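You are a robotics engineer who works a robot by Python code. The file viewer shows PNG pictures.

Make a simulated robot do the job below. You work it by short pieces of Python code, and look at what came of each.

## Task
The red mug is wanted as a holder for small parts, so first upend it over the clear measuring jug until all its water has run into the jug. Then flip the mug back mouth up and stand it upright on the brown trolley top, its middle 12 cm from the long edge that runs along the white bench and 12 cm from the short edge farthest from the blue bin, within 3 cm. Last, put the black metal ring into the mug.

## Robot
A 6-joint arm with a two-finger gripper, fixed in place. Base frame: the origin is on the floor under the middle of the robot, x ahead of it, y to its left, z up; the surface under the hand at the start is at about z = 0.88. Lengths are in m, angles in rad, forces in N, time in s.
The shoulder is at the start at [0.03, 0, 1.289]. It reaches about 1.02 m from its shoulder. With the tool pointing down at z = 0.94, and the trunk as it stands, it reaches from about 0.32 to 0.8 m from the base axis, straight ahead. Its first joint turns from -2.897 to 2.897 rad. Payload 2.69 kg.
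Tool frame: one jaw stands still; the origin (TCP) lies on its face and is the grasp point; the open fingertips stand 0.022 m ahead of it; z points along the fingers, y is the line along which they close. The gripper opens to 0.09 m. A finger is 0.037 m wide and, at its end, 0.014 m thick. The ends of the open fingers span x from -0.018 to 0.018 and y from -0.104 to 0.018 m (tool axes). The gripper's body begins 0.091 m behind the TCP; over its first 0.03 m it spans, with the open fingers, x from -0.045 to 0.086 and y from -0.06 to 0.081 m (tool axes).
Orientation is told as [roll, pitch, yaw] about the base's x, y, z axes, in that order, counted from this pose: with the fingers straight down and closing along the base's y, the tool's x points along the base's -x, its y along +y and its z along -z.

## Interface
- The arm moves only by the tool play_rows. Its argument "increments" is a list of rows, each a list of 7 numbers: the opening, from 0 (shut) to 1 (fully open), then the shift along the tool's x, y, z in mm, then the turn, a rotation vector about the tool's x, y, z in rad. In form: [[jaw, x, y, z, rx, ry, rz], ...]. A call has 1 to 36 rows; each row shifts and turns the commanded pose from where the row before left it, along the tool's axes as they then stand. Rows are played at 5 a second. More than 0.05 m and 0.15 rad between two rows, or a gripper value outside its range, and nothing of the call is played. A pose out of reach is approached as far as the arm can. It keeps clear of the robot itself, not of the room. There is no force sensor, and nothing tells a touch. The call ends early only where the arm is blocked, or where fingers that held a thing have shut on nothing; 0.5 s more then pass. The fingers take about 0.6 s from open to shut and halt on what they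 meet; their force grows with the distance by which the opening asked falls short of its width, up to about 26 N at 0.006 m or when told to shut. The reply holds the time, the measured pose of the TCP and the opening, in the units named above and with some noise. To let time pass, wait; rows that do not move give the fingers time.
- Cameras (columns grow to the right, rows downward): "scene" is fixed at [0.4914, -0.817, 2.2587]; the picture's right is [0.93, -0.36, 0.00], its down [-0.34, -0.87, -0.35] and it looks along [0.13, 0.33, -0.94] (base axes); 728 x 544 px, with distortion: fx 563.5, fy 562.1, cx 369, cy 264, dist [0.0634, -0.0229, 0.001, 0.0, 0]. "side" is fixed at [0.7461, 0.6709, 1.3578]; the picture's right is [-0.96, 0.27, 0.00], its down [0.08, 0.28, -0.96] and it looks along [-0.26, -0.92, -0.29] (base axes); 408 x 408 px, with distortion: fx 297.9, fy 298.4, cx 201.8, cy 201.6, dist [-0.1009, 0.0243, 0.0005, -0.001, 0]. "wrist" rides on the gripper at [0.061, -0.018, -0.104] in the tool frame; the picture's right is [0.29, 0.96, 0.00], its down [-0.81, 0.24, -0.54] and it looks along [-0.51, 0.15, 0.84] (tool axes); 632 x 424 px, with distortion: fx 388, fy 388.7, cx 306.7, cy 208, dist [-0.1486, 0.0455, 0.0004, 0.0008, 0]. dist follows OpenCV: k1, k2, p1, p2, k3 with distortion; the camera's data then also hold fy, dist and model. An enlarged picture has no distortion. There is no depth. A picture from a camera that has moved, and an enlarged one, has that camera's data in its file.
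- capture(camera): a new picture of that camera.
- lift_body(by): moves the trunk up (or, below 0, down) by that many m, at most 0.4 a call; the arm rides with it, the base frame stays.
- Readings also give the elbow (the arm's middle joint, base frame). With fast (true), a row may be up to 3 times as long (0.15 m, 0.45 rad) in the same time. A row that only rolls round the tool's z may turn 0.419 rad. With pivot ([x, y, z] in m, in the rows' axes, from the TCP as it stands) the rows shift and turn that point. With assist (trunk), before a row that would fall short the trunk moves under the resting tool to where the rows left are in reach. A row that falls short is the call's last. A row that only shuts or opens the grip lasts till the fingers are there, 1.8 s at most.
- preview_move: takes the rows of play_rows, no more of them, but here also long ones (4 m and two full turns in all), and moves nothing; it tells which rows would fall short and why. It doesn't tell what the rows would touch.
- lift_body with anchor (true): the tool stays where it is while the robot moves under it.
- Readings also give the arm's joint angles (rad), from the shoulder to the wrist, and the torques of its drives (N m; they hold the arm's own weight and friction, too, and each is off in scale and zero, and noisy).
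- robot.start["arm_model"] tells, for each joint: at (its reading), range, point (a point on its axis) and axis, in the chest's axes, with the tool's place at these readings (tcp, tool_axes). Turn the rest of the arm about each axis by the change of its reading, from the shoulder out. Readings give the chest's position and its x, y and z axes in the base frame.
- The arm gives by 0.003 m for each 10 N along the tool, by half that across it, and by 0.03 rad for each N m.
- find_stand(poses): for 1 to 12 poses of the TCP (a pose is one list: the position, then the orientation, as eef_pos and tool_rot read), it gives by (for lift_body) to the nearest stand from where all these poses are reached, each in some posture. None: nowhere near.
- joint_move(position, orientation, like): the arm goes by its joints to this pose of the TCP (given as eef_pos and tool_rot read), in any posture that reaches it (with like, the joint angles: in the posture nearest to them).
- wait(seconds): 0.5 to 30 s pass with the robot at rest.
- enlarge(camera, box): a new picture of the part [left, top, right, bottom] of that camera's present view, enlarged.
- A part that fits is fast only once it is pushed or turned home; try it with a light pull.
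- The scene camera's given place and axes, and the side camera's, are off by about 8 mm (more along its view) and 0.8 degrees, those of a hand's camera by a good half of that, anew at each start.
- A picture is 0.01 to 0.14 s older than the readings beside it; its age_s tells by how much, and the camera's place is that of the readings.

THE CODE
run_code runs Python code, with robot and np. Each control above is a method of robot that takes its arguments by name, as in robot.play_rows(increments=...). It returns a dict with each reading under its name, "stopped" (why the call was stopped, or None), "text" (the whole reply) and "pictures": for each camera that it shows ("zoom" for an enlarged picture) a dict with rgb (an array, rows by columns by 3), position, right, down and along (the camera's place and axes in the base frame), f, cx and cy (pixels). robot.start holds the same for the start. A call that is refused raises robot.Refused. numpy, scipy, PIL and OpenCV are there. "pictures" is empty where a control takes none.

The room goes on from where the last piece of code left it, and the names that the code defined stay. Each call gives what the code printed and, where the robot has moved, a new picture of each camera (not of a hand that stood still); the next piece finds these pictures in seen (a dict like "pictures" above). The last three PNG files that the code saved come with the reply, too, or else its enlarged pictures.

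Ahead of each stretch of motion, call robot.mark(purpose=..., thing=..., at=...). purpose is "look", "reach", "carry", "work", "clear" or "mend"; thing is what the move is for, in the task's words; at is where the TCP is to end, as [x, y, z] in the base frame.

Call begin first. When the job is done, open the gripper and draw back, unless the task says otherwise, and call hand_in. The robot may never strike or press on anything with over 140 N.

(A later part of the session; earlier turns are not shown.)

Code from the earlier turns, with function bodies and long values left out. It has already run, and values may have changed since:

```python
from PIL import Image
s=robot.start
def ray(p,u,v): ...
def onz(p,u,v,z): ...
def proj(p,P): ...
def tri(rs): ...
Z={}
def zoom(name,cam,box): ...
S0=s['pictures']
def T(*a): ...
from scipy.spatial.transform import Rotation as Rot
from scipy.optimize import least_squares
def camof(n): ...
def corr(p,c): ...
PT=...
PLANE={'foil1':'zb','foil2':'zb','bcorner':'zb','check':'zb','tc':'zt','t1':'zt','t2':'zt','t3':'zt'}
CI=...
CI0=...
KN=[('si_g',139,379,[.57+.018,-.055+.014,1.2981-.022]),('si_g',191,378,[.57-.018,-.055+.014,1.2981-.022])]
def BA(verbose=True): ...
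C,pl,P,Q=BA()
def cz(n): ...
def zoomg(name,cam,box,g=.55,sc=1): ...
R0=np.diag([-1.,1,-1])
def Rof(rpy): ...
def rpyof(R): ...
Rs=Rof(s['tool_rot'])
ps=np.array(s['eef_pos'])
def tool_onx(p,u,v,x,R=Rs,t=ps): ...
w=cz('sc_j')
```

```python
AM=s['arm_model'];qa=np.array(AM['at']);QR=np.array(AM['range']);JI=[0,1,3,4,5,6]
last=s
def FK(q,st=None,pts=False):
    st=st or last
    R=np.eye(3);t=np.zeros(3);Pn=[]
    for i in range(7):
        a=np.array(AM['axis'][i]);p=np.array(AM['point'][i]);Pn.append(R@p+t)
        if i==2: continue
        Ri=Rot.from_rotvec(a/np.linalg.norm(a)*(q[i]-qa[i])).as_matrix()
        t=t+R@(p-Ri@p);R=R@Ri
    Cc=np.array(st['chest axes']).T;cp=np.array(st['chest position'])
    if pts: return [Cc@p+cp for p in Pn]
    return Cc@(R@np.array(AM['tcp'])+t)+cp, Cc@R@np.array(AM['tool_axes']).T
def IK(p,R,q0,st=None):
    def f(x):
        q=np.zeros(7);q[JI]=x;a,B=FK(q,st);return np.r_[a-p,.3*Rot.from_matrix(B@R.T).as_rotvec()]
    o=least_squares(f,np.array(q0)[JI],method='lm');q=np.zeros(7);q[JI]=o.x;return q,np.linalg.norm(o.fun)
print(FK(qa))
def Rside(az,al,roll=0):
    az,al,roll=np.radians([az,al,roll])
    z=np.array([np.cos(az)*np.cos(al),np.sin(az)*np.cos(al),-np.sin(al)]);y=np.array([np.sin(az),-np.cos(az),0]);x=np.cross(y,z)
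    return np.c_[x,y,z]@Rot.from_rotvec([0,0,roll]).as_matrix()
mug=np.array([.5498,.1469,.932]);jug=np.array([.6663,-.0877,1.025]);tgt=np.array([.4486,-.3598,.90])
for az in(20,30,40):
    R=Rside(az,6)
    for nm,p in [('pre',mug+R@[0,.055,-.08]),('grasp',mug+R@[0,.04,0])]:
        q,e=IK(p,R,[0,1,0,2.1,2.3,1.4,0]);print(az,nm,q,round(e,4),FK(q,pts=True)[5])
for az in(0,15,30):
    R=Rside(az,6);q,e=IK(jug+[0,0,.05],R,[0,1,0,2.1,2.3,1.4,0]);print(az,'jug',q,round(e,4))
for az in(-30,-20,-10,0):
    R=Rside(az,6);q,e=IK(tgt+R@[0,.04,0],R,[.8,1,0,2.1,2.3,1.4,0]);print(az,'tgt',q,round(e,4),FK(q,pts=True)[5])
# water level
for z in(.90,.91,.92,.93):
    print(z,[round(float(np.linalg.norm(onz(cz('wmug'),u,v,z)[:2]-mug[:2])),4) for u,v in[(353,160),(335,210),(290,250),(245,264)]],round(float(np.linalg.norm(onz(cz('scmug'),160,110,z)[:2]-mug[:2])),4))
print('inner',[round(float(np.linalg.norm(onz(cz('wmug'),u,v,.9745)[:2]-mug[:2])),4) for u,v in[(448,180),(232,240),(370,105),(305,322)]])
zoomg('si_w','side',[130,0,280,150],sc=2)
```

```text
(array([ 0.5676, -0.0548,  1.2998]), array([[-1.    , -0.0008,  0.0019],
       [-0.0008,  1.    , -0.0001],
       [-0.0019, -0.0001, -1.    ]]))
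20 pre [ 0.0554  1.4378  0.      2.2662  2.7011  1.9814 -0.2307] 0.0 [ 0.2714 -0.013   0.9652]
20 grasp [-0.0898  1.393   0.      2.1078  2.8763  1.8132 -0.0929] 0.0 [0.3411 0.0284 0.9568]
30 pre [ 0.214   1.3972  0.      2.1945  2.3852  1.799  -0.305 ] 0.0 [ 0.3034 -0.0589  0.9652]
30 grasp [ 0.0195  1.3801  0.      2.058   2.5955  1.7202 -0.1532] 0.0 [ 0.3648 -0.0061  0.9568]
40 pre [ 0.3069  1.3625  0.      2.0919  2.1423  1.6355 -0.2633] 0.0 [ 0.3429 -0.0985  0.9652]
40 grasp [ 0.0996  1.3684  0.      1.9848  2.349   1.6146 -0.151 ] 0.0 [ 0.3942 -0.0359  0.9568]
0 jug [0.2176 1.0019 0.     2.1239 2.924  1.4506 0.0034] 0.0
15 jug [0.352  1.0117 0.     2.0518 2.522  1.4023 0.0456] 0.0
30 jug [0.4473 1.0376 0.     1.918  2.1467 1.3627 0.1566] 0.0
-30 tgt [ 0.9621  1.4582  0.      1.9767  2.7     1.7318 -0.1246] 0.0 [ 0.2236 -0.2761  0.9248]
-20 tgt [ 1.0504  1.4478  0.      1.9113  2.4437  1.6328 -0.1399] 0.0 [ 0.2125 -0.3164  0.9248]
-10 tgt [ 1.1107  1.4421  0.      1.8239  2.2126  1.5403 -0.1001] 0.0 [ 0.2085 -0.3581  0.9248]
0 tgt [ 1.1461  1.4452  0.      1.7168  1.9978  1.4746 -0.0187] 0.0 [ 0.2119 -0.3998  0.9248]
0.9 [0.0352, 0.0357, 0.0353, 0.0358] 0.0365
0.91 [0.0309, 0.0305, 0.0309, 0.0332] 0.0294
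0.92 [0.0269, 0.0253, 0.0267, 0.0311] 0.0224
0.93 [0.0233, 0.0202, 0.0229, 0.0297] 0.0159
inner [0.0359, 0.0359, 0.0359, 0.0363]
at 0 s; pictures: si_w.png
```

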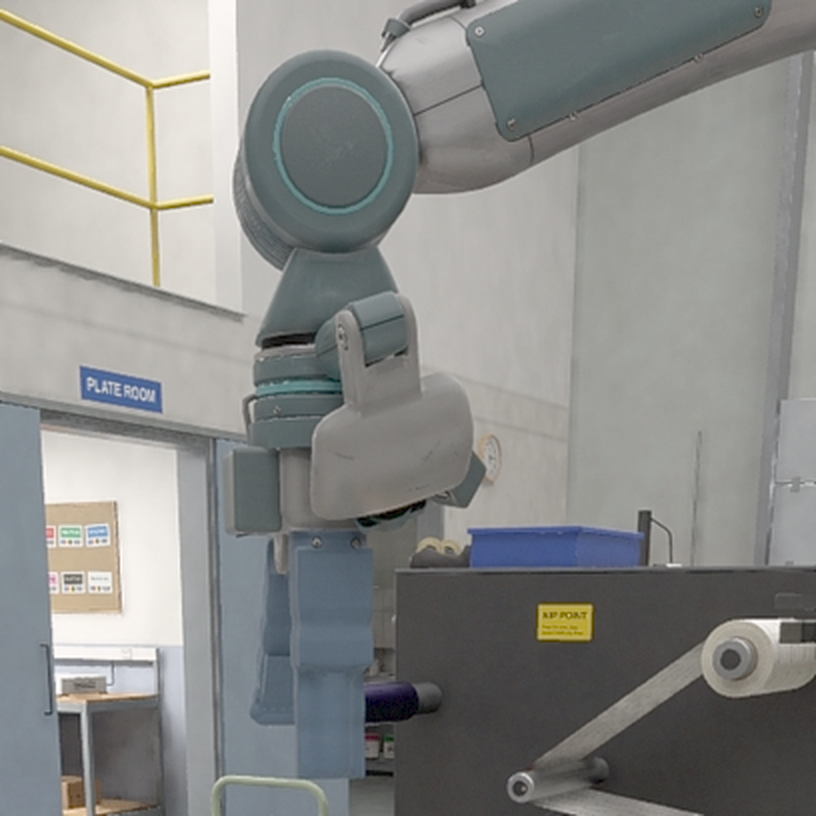

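```python
cmd=[np.array([.57,-.055,1.2981]),R0.copy()]
def rows_of(path,start=None):
    p,R=start or cmd;rows=[]
    for p2,R2,j in path:
        rows.append([float(j)]+[float(v) for v in R.T@(p2-p)*1000]+[float(v) for v in Rot.from_matrix(R.T@R2).as_rotvec()]);p,R=p2,R2
    return rows
def slerp(A,B,t): return A@Rot.from_rotvec(t*Rot.from_matrix(A.T@B).as_rotvec()).as_matrix()
def bez(P,t):
    P=[np.array(p,float) for p in P]
    while len(P)>1: P=[(1-t)*a+t*b for a,b in zip(P[:-1],P[1:])]
    return P[0]
def ease(t,a=.2,b=.2):
    t=float(np.clip(t,0,1));v=1/(1-a/2-b/2)
    if t<a: return v*t*t/(2*a)
    if t>1-b: return 1-v*(1-t)**2/(2*b)
    return v*(t-a/2)
def boxpts(x,y,z,n=5): return np.array(np.meshgrid(np.linspace(*x,n),np.linspace(*y,n),np.linspace(*z,n))).reshape(3,-1).T
GP=np.vstack([boxpts((-.019,.019),(0,.018),(-.03,.022)),boxpts((-.02,.02),(0,.028),(-.09,-.03)),
  np.array([[x,-.043-.053*t+d,-.085+.085*t] for x in(-.019,0,.019) for t in np.linspace(0,1,9) for d in(-.01,.005)]),
  boxpts((-.045,.086),(-.06,.081),(-.18,-.091)),boxpts((-.045,.045),(-.06,.06),(-.28,-.18))])
def cyl_d(Pw,c,r,z0,z1):
    dr=np.linalg.norm(Pw[:,:2]-c[:2],axis=1)-r;dz=np.maximum(Pw[:,2]-z1,z0-Pw[:,2])
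    return float(np.min(np.where((dr>0)&(dz>0),np.hypot(dr,dz),np.maximum(dr,dz))))
jh=np.array([np.cos(np.radians(77)),np.sin(np.radians(77)),0])
def jug_d(Pw): return min(cyl_d(Pw,jug,.06,.88,1.025),cyl_d(Pw,jug+.085*jh,.022,.88,1.02),cyl_d(Pw,jug-.055*jh,.02,.88,1.027))
def check(path,extra=None,mugc=None):
    q=np.array(last['joint angles']);rows=rows_of(path)
    for i,((p,R,j),r) in enumerate(zip(path,rows)):
        q,e=IK(p,R,q);G=GP@R.T+p
        ex='' if extra is None else 'held: jug %.3f z %.3f'%(jug_d(extra@R.T+p),(extra@R.T+p)[:,2].min())
        print(i,p.round(3),q[JI].round(2),'e%.3f'%e,'step %.0f %.3f'%(np.linalg.norm(r[1:4]),np.linalg.norm(r[4:])),'zmin %.3f jug %.3f mug %.3f'%(G[:,2].min(),jug_d(G),cyl_d(G,mug if mugc is None else mugc,.04,.8,.975 if mugc is None else mugc[2])),ex)
    print(robot.preview_move(increments=rows[:36])['text'])
def play(path,**kw):
    global last,cmd
    r=robot.play_rows(increments=rows_of(path),**kw);last=r;cmd=[path[-1][0].copy(),path[-1][1].copy()]
    print(r['text']);print('stopped',r['stopped'],'err',(np.array(r['eef_pos'])-cmd[0]).round(4),Rot.from_matrix(cmd[1].T@Rof(r['tool_rot'])).as_rotvec().round(4))
    return r
Rg=Rside(40,6);pre=mug+Rg@[0,.053,-.075]
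N=23
path=[(bez([cmd[0],cmd[0]+[-.04,.05,-.1],pre+Rg@[.07,0,-.05],pre],ease(i/N,.2,.25)),slerp(cmd[1],Rg,ease(i/(N-1),.12,.18)),1) for i in range(1,N+1)]
check(path)
```

```text
0 [ 0.569 -0.054  1.296] [ 0.11  0.37  1.62  0.02  1.16 -0.1 ] e0.000 step 2 0.027 zmin 1.274 jug 0.250 mug 0.332 
1 [ 0.567 -0.051  1.291] [ 0.13  0.39  1.62  0.07  1.17 -0.08] e0.000 step 7 0.080 zmin 1.268 jug 0.245 mug 0.326 
2 [ 0.563 -0.047  1.281] [ 0.15  0.4   1.62  0.16  1.18 -0.05] e0.000 step 11 0.130 zmin 1.258 jug 0.235 mug 0.316 
3 [ 0.558 -0.041  1.267] [ 0.18  0.42  1.65  0.26  1.18 -0.02] e0.000 step 16 0.141 zmin 1.240 jug 0.222 mug 0.302 
4 [ 0.552 -0.033  1.248] [ 0.21  0.44  1.69  0.36  1.16 -0.01] e0.000 step 21 0.141 zmin 1.212 jug 0.205 mug 0.283 
5 [ 0.546 -0.026  1.227] [ 0.24  0.47  1.74  0.47  1.14 -0.  ] e0.000 step 23 0.141 zmin 1.184 jug 0.186 mug 0.262 
6 [ 0.54  -0.018  1.205] [ 0.27  0.5   1.8   0.58  1.11 -0.01] e0.000 step 24 0.141 zmin 1.155 jug 0.170 mug 0.239 
7 [ 0.535 -0.011  1.183] [ 0.29  0.53  1.85  0.7   1.09 -0.03] e0.000 step 24 0.141 zmin 1.127 jug 0.156 mug 0.216 
8 [ 0.53  -0.004  1.16 ] [ 0.32  0.57  1.9   0.82  1.07 -0.06] e0.000 step 24 0.141 zmin 1.100 jug 0.142 mug 0.193 
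9 [0.526 0.002 1.137] [ 0.34  0.62  1.95  0.95  1.06 -0.11] e0.000 step 24 0.141 zmin 1.074 jug 0.132 mug 0.170 
10 [0.522 0.009 1.114] [ 0.37  0.68  1.99  1.08  1.06 -0.16] e0.000 step 24 0.141 zmin 1.050 jug 0.122 mug 0.147 
11 [0.519 0.015 1.092] [ 0.38  0.75  2.03  1.22  1.07 -0.22] e0.000 step 24 0.141 zmin 1.027 jug 0.114 mug 0.126 
12 [0.516 0.021 1.069] [ 0.4   0.82  2.06  1.35  1.1  -0.27] e0.000 step 23 0.141 zmin 1.006 jug 0.095 mug 0.106 
13 [0.515 0.027 1.048] [ 0.41  0.9   2.09  1.47  1.15 -0.32] e0.000 step 23 0.141 zmin 0.987 jug 0.070 mug 0.088 
14 [0.514 0.033 1.027] [ 0.41  0.98  2.1   1.59  1.2  -0.35] e0.000 step 22 0.141 zmin 0.970 jug 0.055 mug 0.073 
15 [0.514 0.038 1.007] [ 0.41  1.06  2.11  1.7   1.27 -0.37] e0.000 step 21 0.141 zmin 0.956 jug 0.059 mug 0.060 
16 [0.516 0.043 0.988] [ 0.39  1.14  2.11  1.81  1.36 -0.38] e0.000 step 19 0.141 zmin 0.944 jug 0.071 mug 0.049 
17 [0.518 0.048 0.972] [ 0.37  1.22  2.11  1.92  1.45 -0.36] e0.000 step 17 0.141 zmin 0.935 jug 0.082 mug 0.041 
18 [0.52  0.052 0.959] [ 0.35  1.28  2.11  2.02  1.53 -0.33] e0.000 step 13 0.124 zmin 0.922 jug 0.091 mug 0.037 
19 [0.523 0.055 0.95 ] [ 0.32  1.32  2.1   2.09  1.59 -0.29] e0.000 step 10 0.089 zmin 0.914 jug 0.094 mug 0.036 
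20 [0.525 0.057 0.944] [ 0.3   1.35  2.1   2.14  1.63 -0.27] e0.000 step 7 0.053 zmin 0.909 jug 0.095 mug 0.035 
21 [0.526 0.058 0.941] [ 0.29  1.36  2.09  2.16  1.64 -0.26] e0.000 step 4 0.018 zmin 0.906 jug 0.094 mug 0.034 
22 [0.527 0.058 0.94 ] [ 0.29  1.36  2.09  2.16  1.64 -0.26] e0.000 step 1 0.000 zmin 0.905 jug 0.094 mug 0.033 
every row is in reach
at 0 s; pictures: scene, wrist, side
```

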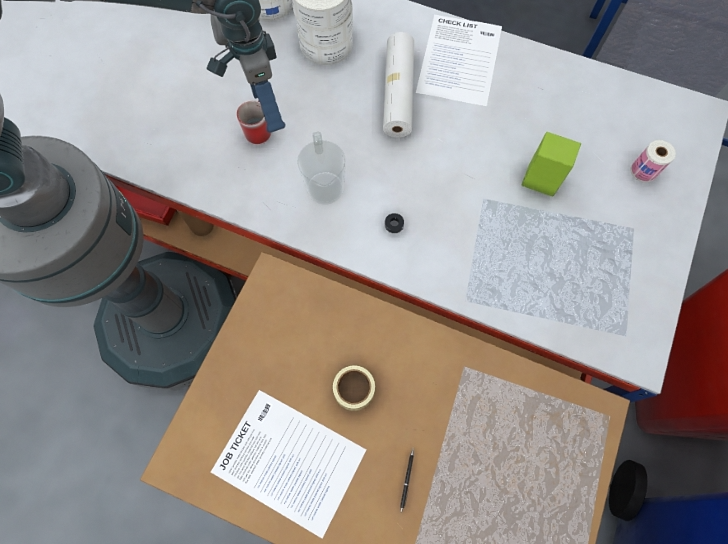

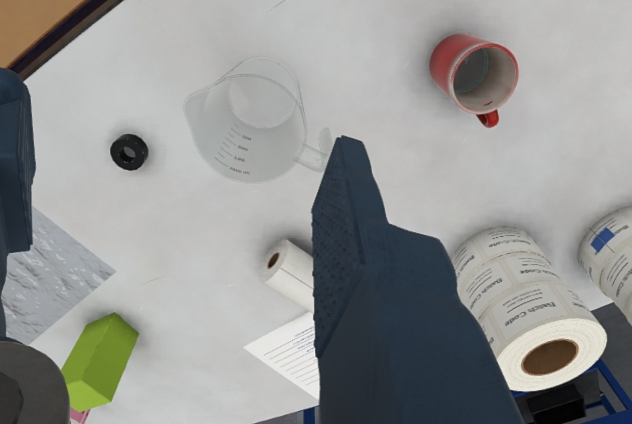

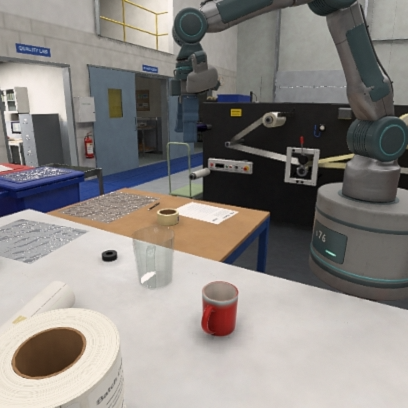

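```python
robot.mark(purpose='reach',thing='red mug',at=[float(v) for v in mug+Rg@[0,.041,0]])
r=play(path)
zoom('si_p','side',[180,250,290,360]);zoom('sc_p','scene',[190,85,320,215]);zoom('w_p','wrist',[0,0,632,424])
st_pre=r
```

```text
t: 5.4
eef_pos: [0.5259, 0.0578, 0.9406]
tool_rot: [0.005, 1.465, -2.437]
gripper_width: 0.0898
joint angles: [0.291, 1.36, 0.0, 2.101, 2.155, 1.642, -0.269]
joint torques: [-0.18, -19.65, -1.66, -0.46, -0.82, 2.2, -0.17]
elbow: [0.4189, -0.1169, 1.3345]
joints allow a turn about the tool's z of: [3.142, -2.618]
trunk travel left (down, up): [-0.358, 0.182]
chest position: [0.0049, -0.0005, 1.2878]
chest axes: [[1.0, 0.0, -0.0032], [0.0, 1.0, 0.0006], [0.0032, -0.0006, 1.0]]
stopped None err [-0.0008 -0.0006  0.0008] [ 0.0014 -0.0011 -0.0007]
at 5 s; pictures: scene, wrist, side, si_p.png, sc_p.png, w_p.png
```

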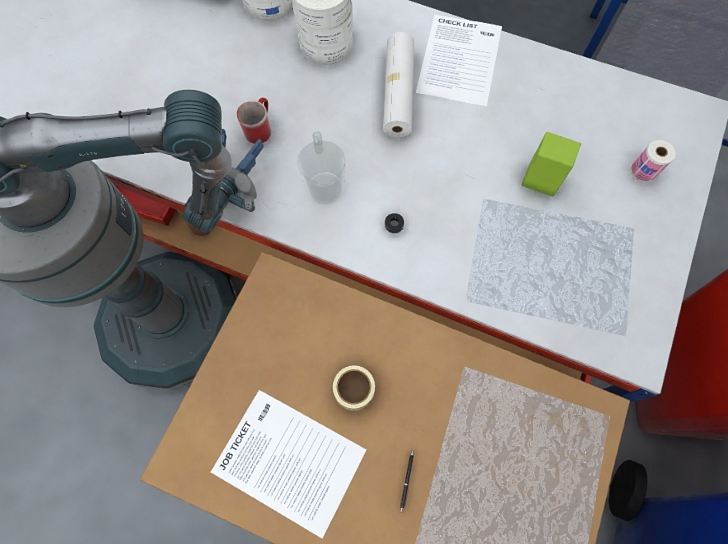

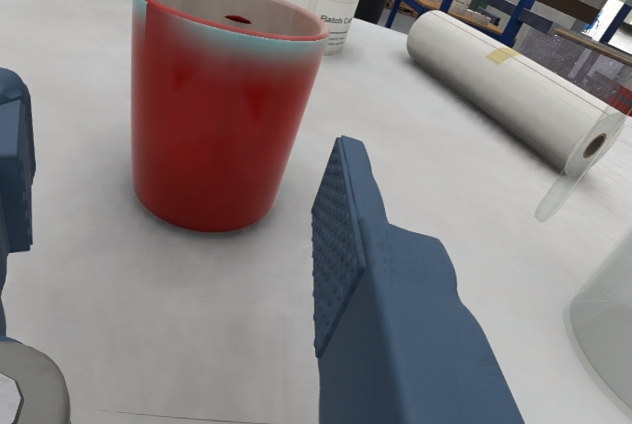

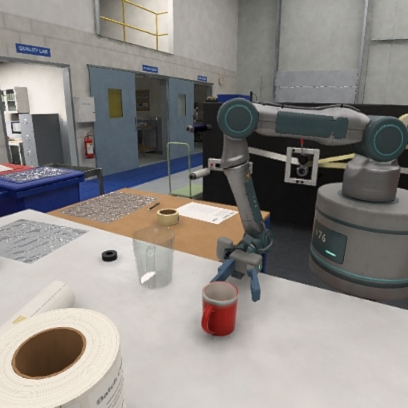

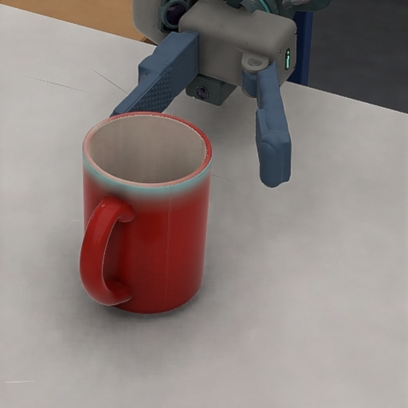

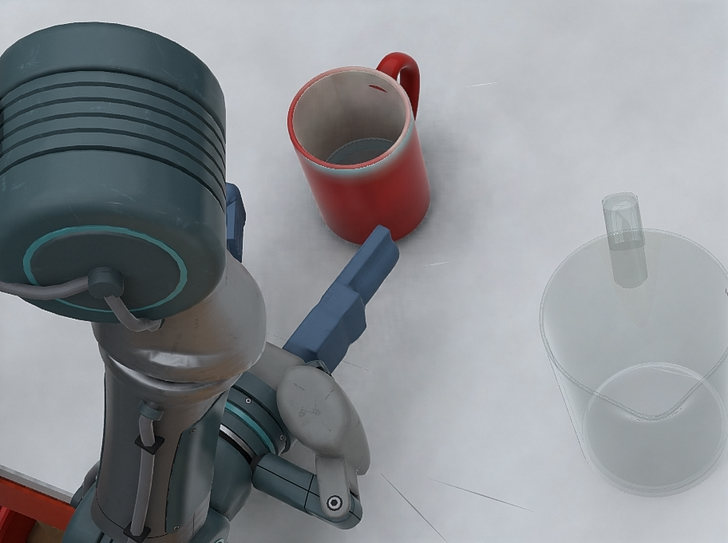

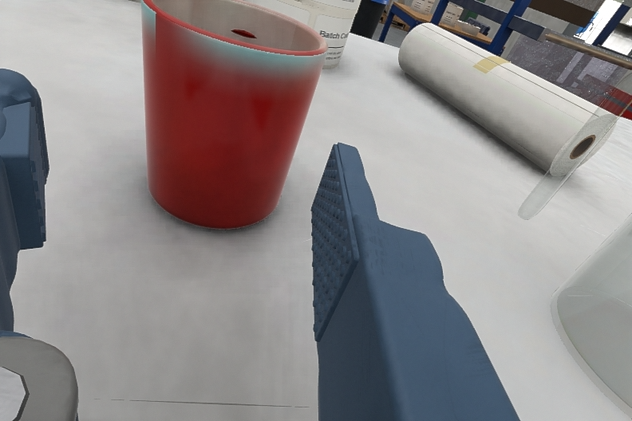

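```python
zoomg('w_p1','wrist',[60,0,420,240],g=.8,sc=2);zoomg('w_p2','wrist',[452,20,632,220],g=1,sc=1);zoomg('si_p2','side',[200,240,268,308],g=.6,sc=2)
```

```text
at 5 s; pictures: w_p1.png, w_p2.png, si_p2.png
```

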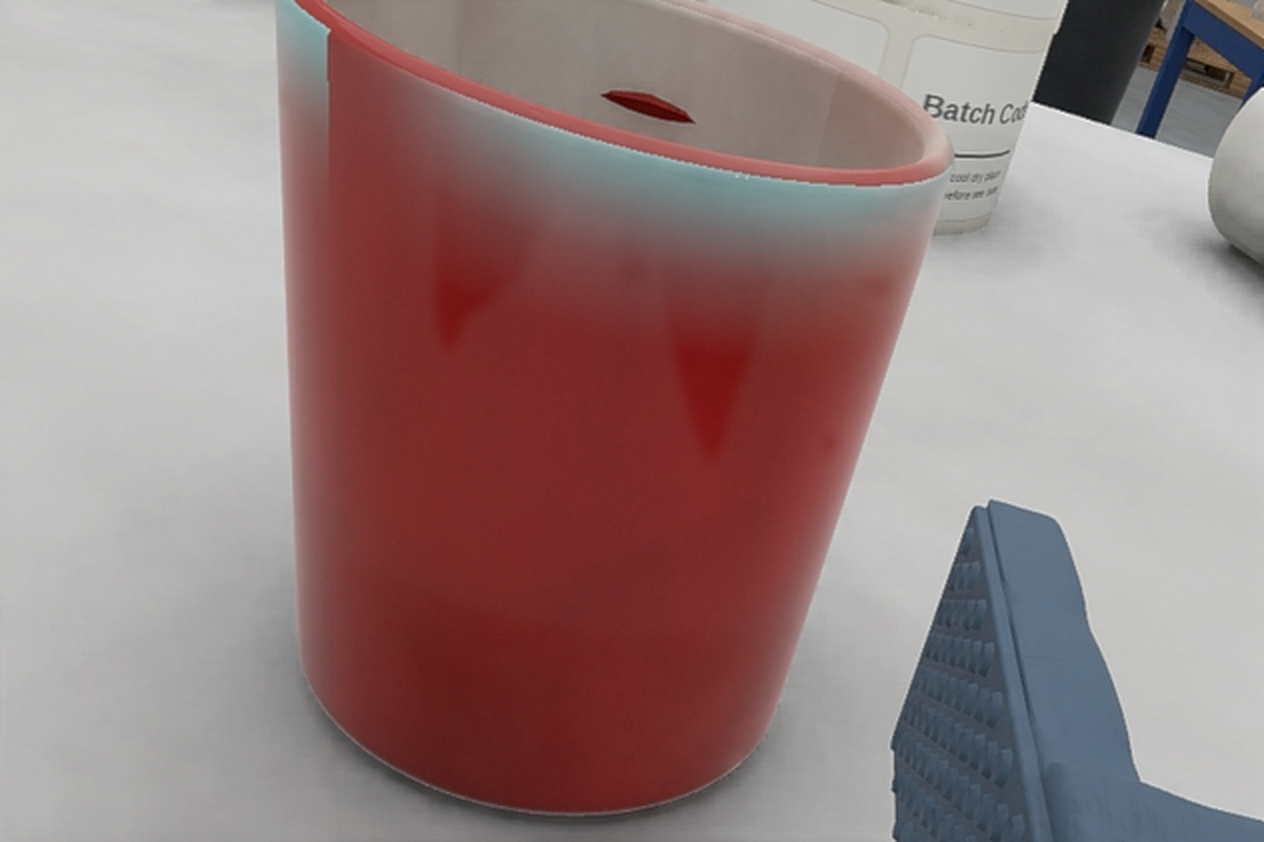

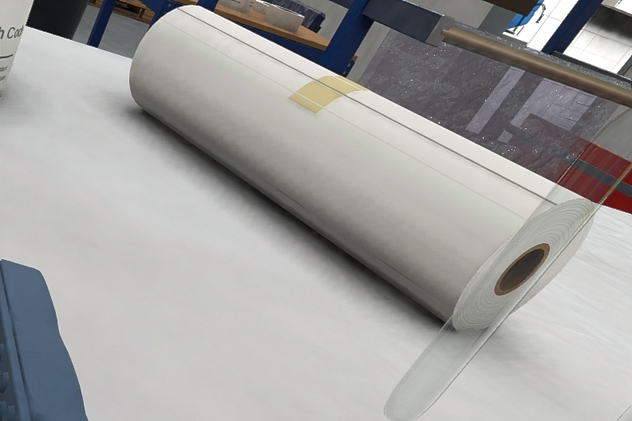

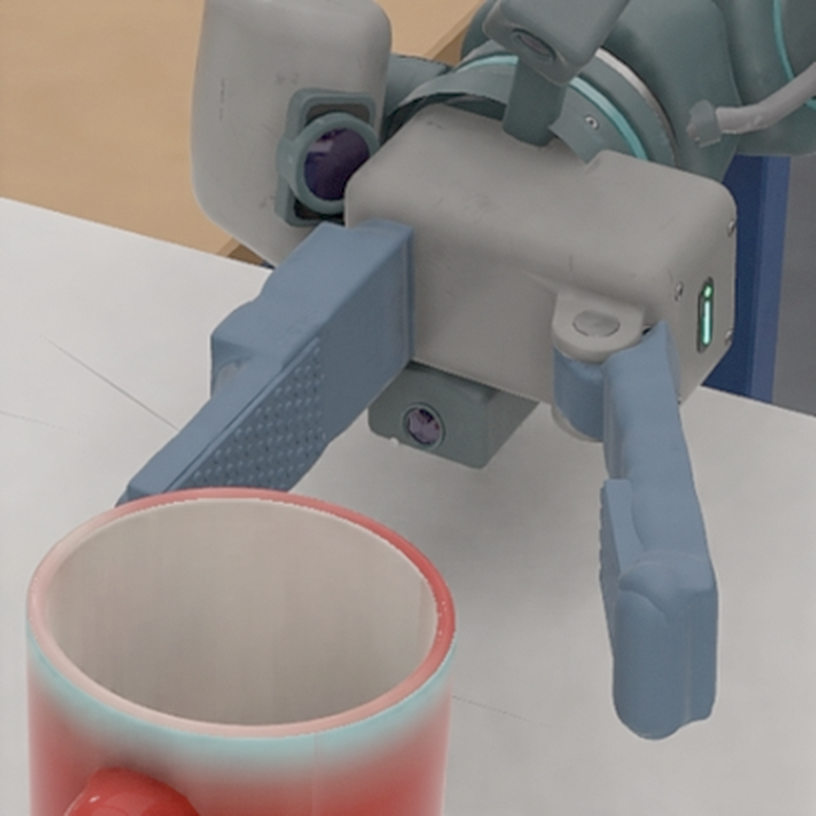

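```python
h=lambda L:[(u/2,v/2) for u,v in L]
CI['mugtop'].append(('w_p1',h([(330,29),(450,93),(600,146),(740,175),(850,185),(920,181),(953,155)])))
CI['mugbot'].append(('w_p1',h([(335,725),(400,770),(480,802),(580,815),(670,804),(740,766)])))
PT['roll'].append(('w_p2',522,269))
PT['hmark']=[('w_p1',324,53.5),('wmug',347,297),('sc_p',378,88)]
PT['ftip']=[('w_p1',495,250),('sc_p',379,225)]
PT['fstep']=[('w_p',428,235),('si_p2',106,167),('sc_p',359,294)]
PT['fpadb']=[('w_p',358,259),('si_p2',159,169)]
C,pl,P,Q=BA()
Rp=Rof(st_pre['tool_rot']);pp=np.array(st_pre['eef_pos'])
for k in('ftip','fstep','fpadb'): print(k,Rp.T@(P[k]-pp))
print('mug in tool',Rp.T@(np.r_[Q['mugtop'][:2],.932]-pp))
w=cz('w_p1')
for nm,u,v,x in [('pad near tip',976,507,.0153),('pad far tip',891,745,-.0153),('finger tip',990,500,.016)]: print(nm,tool_onx(w,u/2,v/2,x,Rp,pp))
# silhouette distances from the axis
for u,v in[(280,100),(288,350),(297,600),(922,250),(862,450),(800,640)]:
    o,d=ray(w,u/2,v/2);n=np.array([d[1],-d[0]]);n/=np.linalg.norm(n);print(round(float(n@(Q['mugtop'][:2]-o[:2])),4),end=' ')
print()
w=cz('si_p2')
for nm,u,v,x in [('hinge',596,322,.019),('padback',603,482,.0123),('padtip',611,568,.0123),('knob in',615,600,.012),('knob out',716,585,.012),('root fixed',412,230,.018),('padb',319,339,.0153)]: print(nm,tool_onx(w,u/2,v/2,x,Rp,pp))
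```

```text
[('scene', 1.2), ('side', 1.4), ('wrist', 2.0), ('knsi_g', 1.6), ('mugtopwmug', 1.1), ('jugtopscmug', 1.1)]
{'scene': array([ 0.0061, -0.0004,  0.0046,  0.0008,  0.0076,  0.0078]), 'side': array([ 0.0072,  0.003 ,  0.0051, -0.0059, -0.001 , -0.0013]), 'wrist': array([-0.0047, -0.0014,  0.0013,  0.0033, -0.0048,  0.0088])}
{'zb': np.float64(0.881053978473889), 'zt': np.float64(0.8497569341792068)}
{'ring': array([ 0.7985, -0.2644,  0.8993]), 'foil1': array([ 1.0533, -0.2839,  0.8812]), 'foil2': array([ 0.8842, -0.5293,  0.8809]), 'bcorner': array([ 1.2116, -0.9017,  0.8812]), 'check': array([ 1.1935, -0.0163,  0.881 ]), 'roll': array([ 0.9099, -0.0162,  0.9215]), 'blue': array([0.7221, 0.5024, 0.9205]), 'lab': array([0.8382, 0.3689, 1.0892]), 'tc': array([ 0.0175, -0.6275,  0.8497]), 't1': array([ 0.3275, -0.5392,  0.8498]), 't2': array([ 0.1677, -0.6762,  0.8497]), 't3': array([ 0.3599, -0.899 ,  0.8498]), 'tape': array([ 0.5426, -0.6259,  0.9005]), 'spout': array([ 0.65  , -0.1625,  1.0269]), 'g1': array([ 1.1625, -0.2845,  1.0409]), 'g2': array([ 1.2152, -0.2341,  1.0406]), 'hmark': array([0.5755, 0.1663, 0.9609]), 'ftip': array([0.5439, 0.0714, 0.9551]), 'fstep': array([0.5165, 0.023 , 0.9618]), 'fpadb': array([0.4939, 0.0297, 0.9606])}
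{'mugtop': array([0.5502, 0.1411, 0.9751, 0.0396]), 'mugbot': array([0.5504, 0.141 , 0.8834, 0.0373]), 'jugtop': array([ 0.6658, -0.0929,  1.0257,  0.0592]), 'jugbot': array([ 0.6658, -0.0931,  0.8825,  0.0493]), 'ringtop': array([ 0.7987, -0.2643,  0.8994,  0.0259])}
sd {'mugtop': array([0.0011, 0.0008, 0.0013, 0.0002]), 'mugbot': array([0.0012, 0.0009, 0.0019, 0.0007]), 'jugtop': array([0.0013, 0.0007, 0.0013, 0.0003]), 'jugbot': array([0.0014, 0.0008, 0.002 , 0.0008]), 'ringtop': array([0.0021, 0.0012, 0.0018, 0.0002])} {'zb': np.float64(0.0019110950717419548), 'zt': np.float64(0.0037489805794636553)}
ftip [0.0168 0.0011 0.0209]
fstep [ 0.018   0.0206 -0.0317]
fpadb [ 0.0154  0.0009 -0.0445]
mug in tool [-0.0009 -0.0481  0.0727]
pad near tip [0.0153 0.0002 0.0219]
pad far tip [-0.0153 -0.0001  0.0209]
finger tip [0.016  0.0016 0.0232]
0.0393 0.0386 0.0376 -0.0391 -0.0392 -0.0387 
hinge [ 0.019  -0.0513 -0.075 ]
padback [ 0.0123 -0.073  -0.0335]
padtip [ 0.0123 -0.0862 -0.0096]
knob in [ 0.012  -0.0909 -0.0015]
knob out [ 0.012  -0.106  -0.0156]
root fixed [ 0.018   0.0012 -0.0883]
padb [ 0.0153  0.0006 -0.0444]
at 5 s; pictures: none, as the robot has not moved
```

```python
mug=np.r_[Q['mugtop'][:2],.932];jug=Q['jugtop'][:3].copy()
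off=cmd[0]-pp
g=mug+Rg@[0,.0403,0.001]+off*[1,1,0]
N=6
path=[(bez([cmd[0],(cmd[0]+g)/2+Rg@[0,.002,0],g],ease(i/N,.25,.5)),Rg,1) for i in range(1,N+1)]+[(g,Rg,0)]
print(np.round(rows_of(path),1))
r=play(path);st_g=r
zoom('si_g2','side',[180,250,290,360]);zoom('sc_g2','scene',[190,85,320,215]);zoomg('w_g2','wrist',[0,0,632,424],g=.7,sc=2)
```

```text
[[ 1.  -0.  -0.4  6.5 -0.   0.   0. ]
 [ 1.  -0.1 -1.4 18.   0.   0.   0. ]
 [ 1.  -0.1 -2.  19.6  0.   0.   0. ]
 [ 1.  -0.1 -2.1 16.3  0.   0.   0. ]
 [ 1.  -0.  -1.5  9.8  0.   0.   0. ]
 [ 1.  -0.  -0.5  3.3  0.   0.   0. ]
 [ 0.   0.   0.   0.   0.   0.   0. ]]
t: 8.1
eef_pos: [0.5773, 0.1113, 0.934]
tool_rot: [-0.008, 1.464, -2.449]
gripper_width: 0.08
joint angles: [0.113, 1.36, 0.0, 1.99, 2.332, 1.611, -0.152]
joint torques: [-0.1, -19.9, -1.63, -1.92, -0.88, 2.18, -0.13]
elbow: [0.4331, -0.0437, 1.3364]
joints allow a turn about the tool's z of: [3.142, -2.793]
trunk travel left (down, up): [-0.358, 0.182]
chest position: [0.0043, 0.0002, 1.2884]
chest axes: [[1.0, 0.0, -0.0033], [0.0, 1.0, 0.0002], [0.0033, -0.0002, 1.0]]
stopped None err [-0.0004 -0.0001  0.0021] [ 0.0025 -0.0021  0.0006]
at 8 s; pictures: scene, wrist, side, si_g2.png, sc_g2.png, w_g2.png
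```

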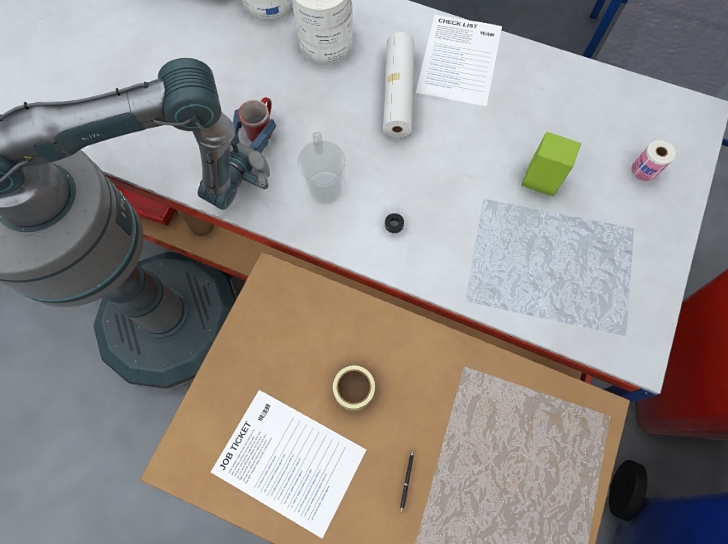

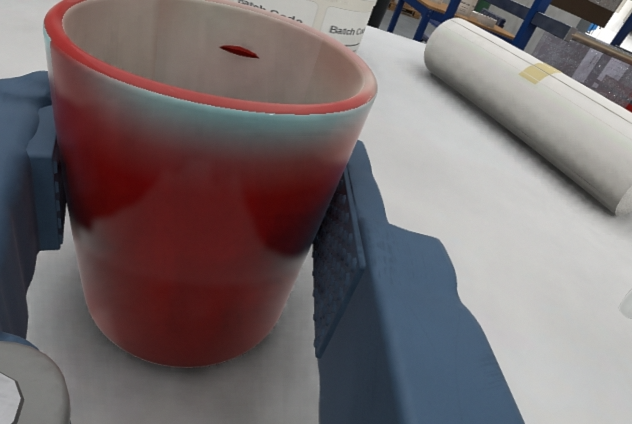

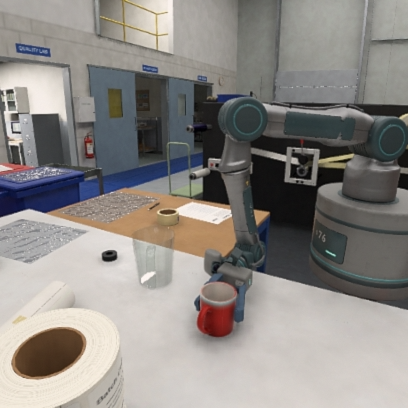

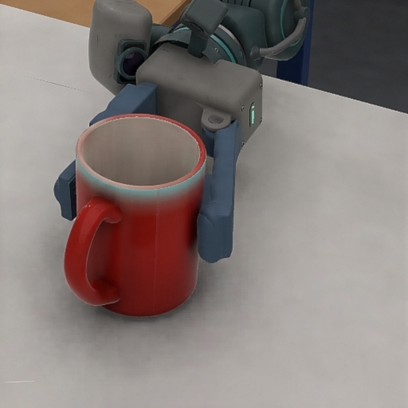

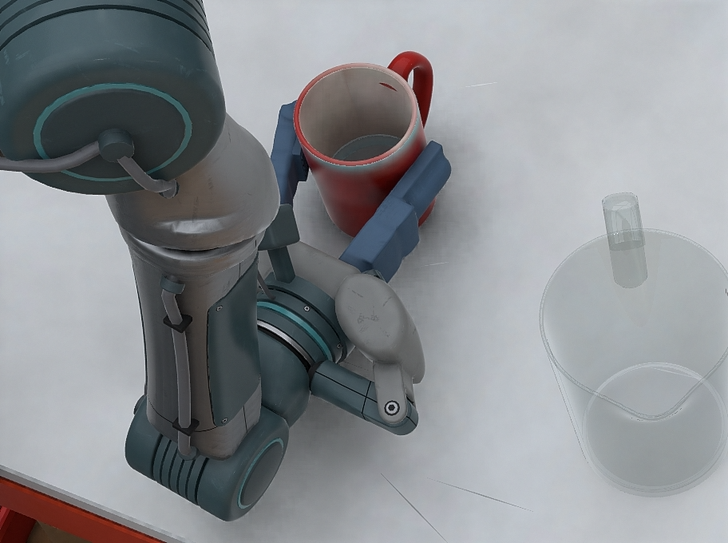

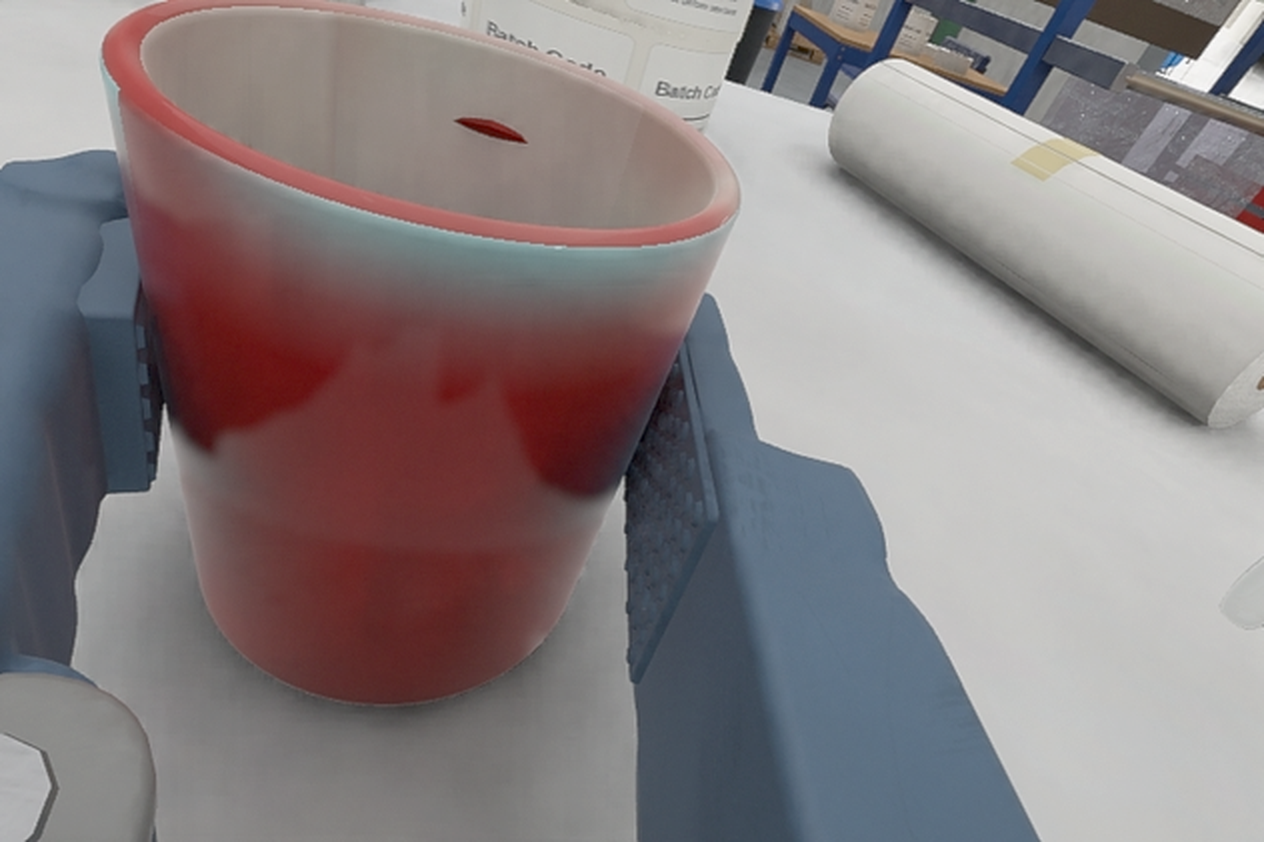

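```python
def circ_res(p,c,ax,rad,pts):
    a=np.cross(ax,[.3,.5,.1]);a/=np.linalg.norm(a);b=np.cross(ax,a);th=np.linspace(0,2*np.pi,1441)
    cc=proj(p,c+rad*(np.outer(np.cos(th),a)+np.outer(np.sin(th),b)));e=[]
    for uv in pts:
        i=np.argmin(((cc[:-1]-uv)**2).sum(1));t=cc[i+1]-cc[i];t/=np.linalg.norm(t);d=uv-cc[i];e.append(t[0]*d[1]-t[1]*d[0])
    return e
def fitmug(p,st,top,bot):
    R=Rof(st['tool_rot']);t=np.array(st['eef_pos'])
    def f(x):
        ax=np.array([1,x[3],x[4]]);ax/=np.linalg.norm(ax)
        return circ_res(p,R@x[:3]+t,R@ax,.0396,top)+circ_res(p,R@(x[:3]-.0917*ax)+t,R@ax,.0373,bot)
    o=least_squares(f,[.041,-.04,0,0,-.1],x_scale=[.01,.01,.01,.1,.1]);ax=np.array([1,*o.x[3:]]);ax/=np.linalg.norm(ax)
    print('top',o.x[:3],'axis',ax,'res',np.abs(o.fun).max().round(1));return o.x[:3],ax
mt,ma=fitmug(cz('w_g2'),st_g,h([(102,50),(125,97),(200,148),(350,208),(500,241),(620,247),(700,235),(739,198),(700,132),(600,77),(450,28)]),h([(235,648),(300,690),(380,705),(460,695),(530,655)]))
print('axis in base',Rg@ma, 'top',Rof(st_g['tool_rot'])@mt+st_g['eef_pos'])
print('bracket',Rg.T@(onz(cz('sc_g2'),417,422,.96)-st_g['eef_pos']),Rg.T@(onz(cz('sc_g2'),425,370,.93)-st_g['eef_pos']))
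GP=np.vstack([GP,boxpts((-.02,.06),(.06,.11),(-.19,-.13))])
```

```text
top [ 0.0411 -0.0378 -0.0012] axis [ 0.9943 -0.0099 -0.1064] res 1.1
axis in base [-0.0078  0.0064  0.9999] top [0.5554 0.1422 0.975 ]
bracket [ 0.0088  0.1075 -0.1647] [-0.0162  0.0795 -0.1162]
at 8 s; pictures: none, as the robot has not moved
```

```python
def mugpts(mt,ma):
    a=np.cross(ma,[0,1,0]);a/=np.linalg.norm(a);b=np.cross(a,ma);th=np.linspace(0,2*np.pi,24,endpoint=False)
    L=[mt-d*ma+.04*(np.outer(np.cos(th),a)+np.outer(np.sin(th),b)) for d in np.linspace(-.002,.094,7)]
    L.append(np.array([mt-d*ma+.073*a for d in(.02,.05,.08)]))
    return np.vstack(L),mt+.002*ma+.038*b
MP,lip=mugpts(mt,ma);print(lip)
AZ=17
def Rpour(az,phi):
    f=np.array([np.cos(np.radians(az)),np.sin(np.radians(az)),0])
    return Rot.from_rotvec(f*np.radians(phi)).as_matrix()@Rside(az,6)
def pourpose(phi):
    R=Rpour(AZ,phi);rt=np.array([np.sin(np.radians(AZ)),-np.cos(np.radians(AZ)),0])
    sx=np.interp(phi,[40,60,75,100,130,170],[-.03,-.02,-.015,-.012,0,.02]);hh=np.interp(phi,[40,60,75,90,105,125,170],[.098,.073,.055,.043,.033,.024,.02])
    return jug+sx*rt+[0,0,hh]-R@lip,R,0
p1,R1,_=pourpose(45)
N=17;pathA=[]
for i in range(1,N+1):
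    t=ease(i/N,.25,.25)
    u=ease((t-.15)/.85,.3,.1);v=ease((t-.45)/.55,.5,.05)
    pathA.append((bez([cmd[0],cmd[0]+[0,0,.17],np.r_[cmd[0][:2]*.75+p1[:2]*.25,1.125],p1],t),Rpour(40+(AZ-40)*u,45*v),0))
phis=[48,54,61,67,72,76,79,82,85,88,91,94,98,103,109,116,124,132,140,148,155,160,162]
pathB=[pourpose(f) for f in phis]
check(pathA+pathB,MP,np.array([0,2,.9]))
```

```text
[ 0.0434  0.0002 -0.0015]
0 [0.578 0.111 0.937] [ 0.11  1.36  1.99  2.34  1.61 -0.15] e0.000 step 5 0.000 zmin 0.901 jug 0.059 mug 1.838 held: jug 0.137 z 0.883
1 [0.578 0.111 0.95 ] [ 0.11  1.32  2.02  2.34  1.6  -0.14] e0.000 step 14 0.000 zmin 0.915 jug 0.059 mug 1.838 held: jug 0.137 z 0.897
2 [0.578 0.111 0.971] [ 0.11  1.27  2.06  2.33  1.59 -0.13] e0.000 step 21 0.000 zmin 0.936 jug 0.059 mug 1.840 held: jug 0.136 z 0.918
3 [0.579 0.109 0.998] [ 0.12  1.2   2.11  2.33  1.58 -0.12] e0.000 step 27 0.000 zmin 0.963 jug 0.060 mug 1.843 held: jug 0.134 z 0.944
4 [0.58  0.105 1.025] [ 0.13  1.13  2.15  2.33  1.56 -0.1 ] e0.000 step 28 0.007 zmin 0.990 jug 0.060 mug 1.848 held: jug 0.130 z 0.972
5 [0.583 0.1   1.049] [ 0.13  1.07  2.19  2.35  1.55 -0.08] e0.000 step 24 0.021 zmin 1.013 jug 0.063 mug 1.854 held: jug 0.125 z 0.995
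6 [0.586 0.093 1.067] [ 0.13  1.02  2.22  2.38  1.54 -0.07] e0.000 step 20 0.035 zmin 1.032 jug 0.066 mug 1.862 held: jug 0.117 z 1.014
7 [0.59  0.084 1.082] [ 0.13  0.98  2.25  2.42  1.53 -0.06] e0.000 step 18 0.046 zmin 1.046 jug 0.067 mug 1.871 held: jug 0.108 z 1.028
8 [0.595 0.073 1.092] [ 0.14  0.95  2.26  2.46  1.52 -0.02] e0.000 step 16 0.054 zmin 1.055 jug 0.068 mug 1.882 held: jug 0.099 z 1.039
9 [0.601 0.06  1.099] [0.15 0.93 2.27 2.48 1.51 0.07] e0.000 step 16 0.086 zmin 1.056 jug 0.066 mug 1.896 held: jug 0.090 z 1.046
10 [0.608 0.044 1.102] [0.17 0.92 2.26 2.5  1.5  0.2 ] e0.000 step 17 0.125 zmin 1.050 jug 0.062 mug 1.913 held: jug 0.081 z 1.050
11 [0.616 0.027 1.102] [0.2  0.93 2.24 2.5  1.49 0.36] e0.000 step 19 0.158 zmin 1.040 jug 0.057 mug 1.935 held: jug 0.072 z 1.052
12 [0.625 0.007 1.1  ] [0.23 0.94 2.21 2.5  1.49 0.52] e0.000 step 22 0.160 zmin 1.029 jug 0.053 mug 1.962 held: jug 0.059 z 1.052
13 [ 0.634 -0.012  1.095] [0.26 0.96 2.18 2.5  1.48 0.65] e0.000 step 21 0.133 zmin 1.018 jug 0.044 mug 1.988 held: jug 0.048 z 1.051
14 [ 0.64  -0.026  1.091] [0.28 0.98 2.15 2.49 1.48 0.75] e0.000 step 16 0.093 zmin 1.010 jug 0.037 mug 2.009 held: jug 0.039 z 1.050
15 [ 0.644 -0.035  1.088] [0.3  0.99 2.12 2.47 1.47 0.8 ] e0.000 step 10 0.043 zmin 1.006 jug 0.032 mug 2.021 held: jug 0.035 z 1.048
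16 [ 0.646 -0.038  1.087] [0.31 0.99 2.12 2.46 1.47 0.81] e0.000 step 4 0.003 zmin 1.005 jug 0.030 mug 2.025 held: jug 0.033 z 1.048
17 [ 0.646 -0.038  1.085] [0.31 1.   2.11 2.46 1.48 0.86] e0.000 step 2 0.052 zmin 0.999 jug 0.028 mug 2.028 held: jug 0.033 z 1.047
18 [ 0.646 -0.038  1.081] [0.31 1.02 2.1  2.45 1.49 0.96] e0.000 step 4 0.105 zmin 0.988 jug 0.024 mug 2.037 held: jug 0.034 z 1.047
19 [ 0.646 -0.039  1.077] [0.32 1.03 2.09 2.44 1.5  1.08] e0.000 step 4 0.122 zmin 0.977 jug 0.021 mug 2.047 held: jug 0.036 z 1.048
20 [ 0.646 -0.039  1.074] [0.32 1.05 2.08 2.43 1.52 1.18] e0.000 step 3 0.105 zmin 0.970 jug 0.020 mug 2.055 held: jug 0.039 z 1.050
21 [ 0.646 -0.039  1.071] [0.32 1.06 2.07 2.42 1.53 1.27] e0.000 step 2 0.087 zmin 0.965 jug 0.018 mug 2.060 held: jug 0.040 z 1.052
22 [ 0.646 -0.039  1.07 ] [0.32 1.07 2.06 2.42 1.54 1.33] e0.000 step 2 0.070 zmin 0.961 jug 0.017 mug 2.063 held: jug 0.040 z 1.054
23 [ 0.646 -0.039  1.069] [0.32 1.07 2.06 2.42 1.54 1.39] e0.000 step 0 0.052 zmin 0.960 jug 0.017 mug 2.066 held: jug 0.041 z 1.056
24 [ 0.646 -0.039  1.069] [0.32 1.08 2.06 2.42 1.55 1.44] e0.000 step 0 0.052 zmin 0.959 jug 0.017 mug 2.069 held: jug 0.041 z 1.059
25 [ 0.646 -0.039  1.069] [0.32 1.08 2.06 2.42 1.56 1.49] e0.000 step 0 0.052 zmin 0.959 jug 0.017 mug 2.072 held: jug 0.041 z 1.061
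26 [ 0.646 -0.04   1.069] [0.32 1.08 2.05 2.42 1.56 1.54] e0.000 step 0 0.052 zmin 0.959 jug 0.016 mug 2.070 held: jug 0.041 z 1.064
27 [ 0.646 -0.04   1.069] [0.32 1.09 2.05 2.42 1.57 1.59] e0.000 step 0 0.052 zmin 0.958 jug 0.016 mug 2.066 held: jug 0.041 z 1.066
28 [ 0.647 -0.04   1.069] [0.33 1.09 2.05 2.42 1.58 1.64] e0.000 step 1 0.052 zmin 0.954 jug 0.015 mug 2.063 held: jug 0.039 z 1.064
29 [ 0.647 -0.041  1.07 ] [0.33 1.09 2.04 2.42 1.58 1.71] e0.000 step 1 0.070 zmin 0.950 jug 0.013 mug 2.058 held: jug 0.036 z 1.061
30 [ 0.647 -0.043  1.07 ] [0.33 1.1  2.04 2.41 1.59 1.8 ] e0.000 step 2 0.087 zmin 0.945 jug 0.012 mug 2.054 held: jug 0.033 z 1.058
31 [ 0.648 -0.047  1.071] [0.34 1.1  2.03 2.41 1.6  1.91] e0.000 step 4 0.105 zmin 0.941 jug 0.012 mug 2.051 held: jug 0.030 z 1.055
32 [ 0.65  -0.051  1.073] [0.34 1.1  2.02 2.41 1.61 2.03] e0.000 step 5 0.122 zmin 0.939 jug 0.012 mug 2.049 held: jug 0.027 z 1.052
33 [ 0.652 -0.057  1.075] [0.35 1.11 2.01 2.41 1.62 2.17] e0.000 step 6 0.140 zmin 0.939 jug 0.013 mug 2.049 held: jug 0.023 z 1.048
34 [ 0.654 -0.064  1.078] [0.36 1.11 2.01 2.41 1.62 2.32] e0.000 step 8 0.140 zmin 0.943 jug 0.016 mug 2.051 held: jug 0.023 z 1.048
35 [ 0.656 -0.072  1.082] [0.37 1.11 2.   2.41 1.62 2.47] e0.000 step 9 0.140 zmin 0.950 jug 0.020 mug 2.051 held: jug 0.022 z 1.047
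36 [ 0.659 -0.081  1.085] [0.38 1.11 1.99 2.41 1.62 2.61] e0.000 step 9 0.140 zmin 0.953 jug 0.023 mug 2.053 held: jug 0.022 z 1.047
37 [ 0.661 -0.088  1.086] [0.39 1.11 1.98 2.41 1.62 2.74] e0.000 step 8 0.122 zmin 0.958 jug 0.025 mug 2.056 held: jug 0.021 z 1.046
38 [ 0.663 -0.094  1.087] [0.4  1.11 1.97 2.41 1.62 2.83] e0.000 step 6 0.087 zmin 0.962 jug 0.025 mug 2.060 held: jug 0.021 z 1.046
39 [ 0.664 -0.096  1.088] [0.4  1.11 1.97 2.41 1.62 2.87] e0.000 step 2 0.035 zmin 0.963 jug 0.025 mug 2.061 held: jug 0.021 z 1.046
every row is in reach
at 8 s; pictures: scene, wrist, side
```

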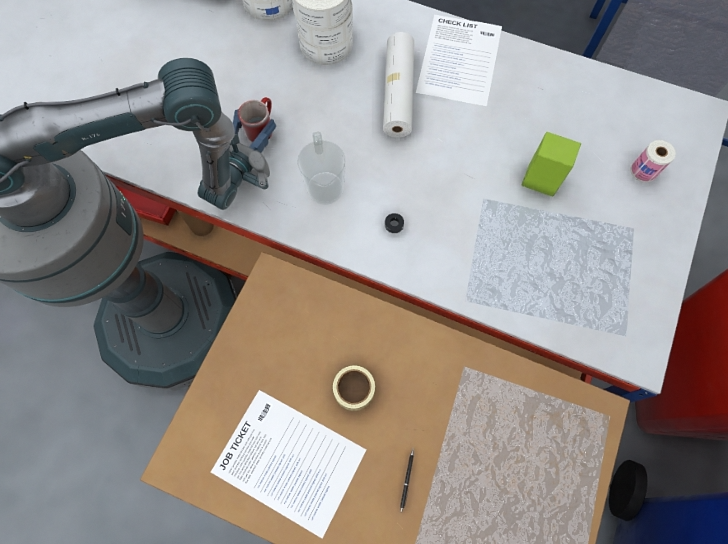

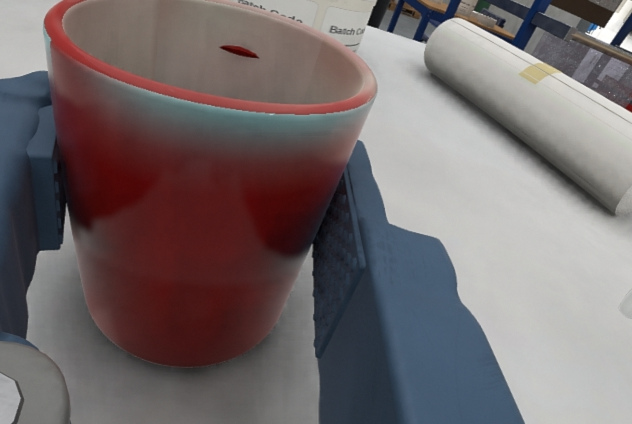

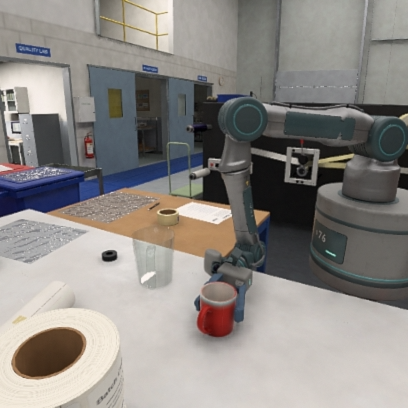

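```python
def pourpose(phi):
    R=Rpour(AZ,phi);rt=np.array([np.sin(np.radians(AZ)),-np.cos(np.radians(AZ)),0]);fw=np.array([-rt[1],rt[0],0])
    sx=np.interp(phi,[0,40,60,75,100,130,170],[-.03,-.03,-.02,-.015,-.012,0,.02]);hh=np.interp(phi,[0,40,60,75,90,105,125,170],[.125,.098,.073,.055,.043,.033,.024,.02])
    return jug+sx*rt-.006*fw+[0,0,hh]-R@lip,R,0
p1,R1,_=pourpose(45)
N=18;pathA=[]
for i in range(1,N+1):
    t=ease(i/N,.25,.25)
    u=ease((t-.15)/.85,.3,.1);v=ease((t-.42)/.58,.45,.05)
    pathA.append((bez([cmd[0],cmd[0]+[0,0,.17],np.r_[cmd[0][:2]*.75+p1[:2]*.25,1.115],p1],t),Rpour(40+(AZ-40)*u,45*v),0))
rw=np.array(rows_of(pathA));print(np.linalg.norm(rw[:,4:],axis=1).max(),min(jug_d(np.vstack([GP,MP])@R.T+p) for p,R,_ in pathA))
robot.mark(purpose='carry',thing='red mug to the clear measuring jug',at=[float(v) for v in p1])
r=play(pathA);st_a=r
zoom('si_a','side',[100,170,240,310]);zoom('sc_a','scene',[230,90,380,240]);zoomg('w_a2','wrist',[0,0,632,424],g=.7,sc=2)
```

```text
0.14069881352981783 0.030713841448175246
t: 12.4
eef_pos: [0.64, -0.0411, 1.0879]
tool_rot: [-1.465, 0.776, 2.016]
gripper_width: 0.08
joint angles: [0.314, 0.983, 0.0, 2.143, 2.456, 1.485, 0.799]
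joint torques: [-0.17, -22.16, -1.58, -4.08, -0.46, 3.46, -0.12]
elbow: [0.3723, -0.1108, 1.4807]
joints allow a turn about the tool's z of: [2.094, -3.665]
trunk travel left (down, up): [-0.358, 0.182]
chest position: [0.0045, -0.0007, 1.2877]
chest axes: [[1.0, 0.0, -0.0036], [0.0, 1.0, 0.0008], [0.0036, -0.0008, 1.0]]
stopped None err [-0.0001 -0.0013  0.0009] [-0.001  -0.0011  0.0038]
at 12 s; pictures: scene, wrist, side, si_a.png, sc_a.png, w_a2.png
```

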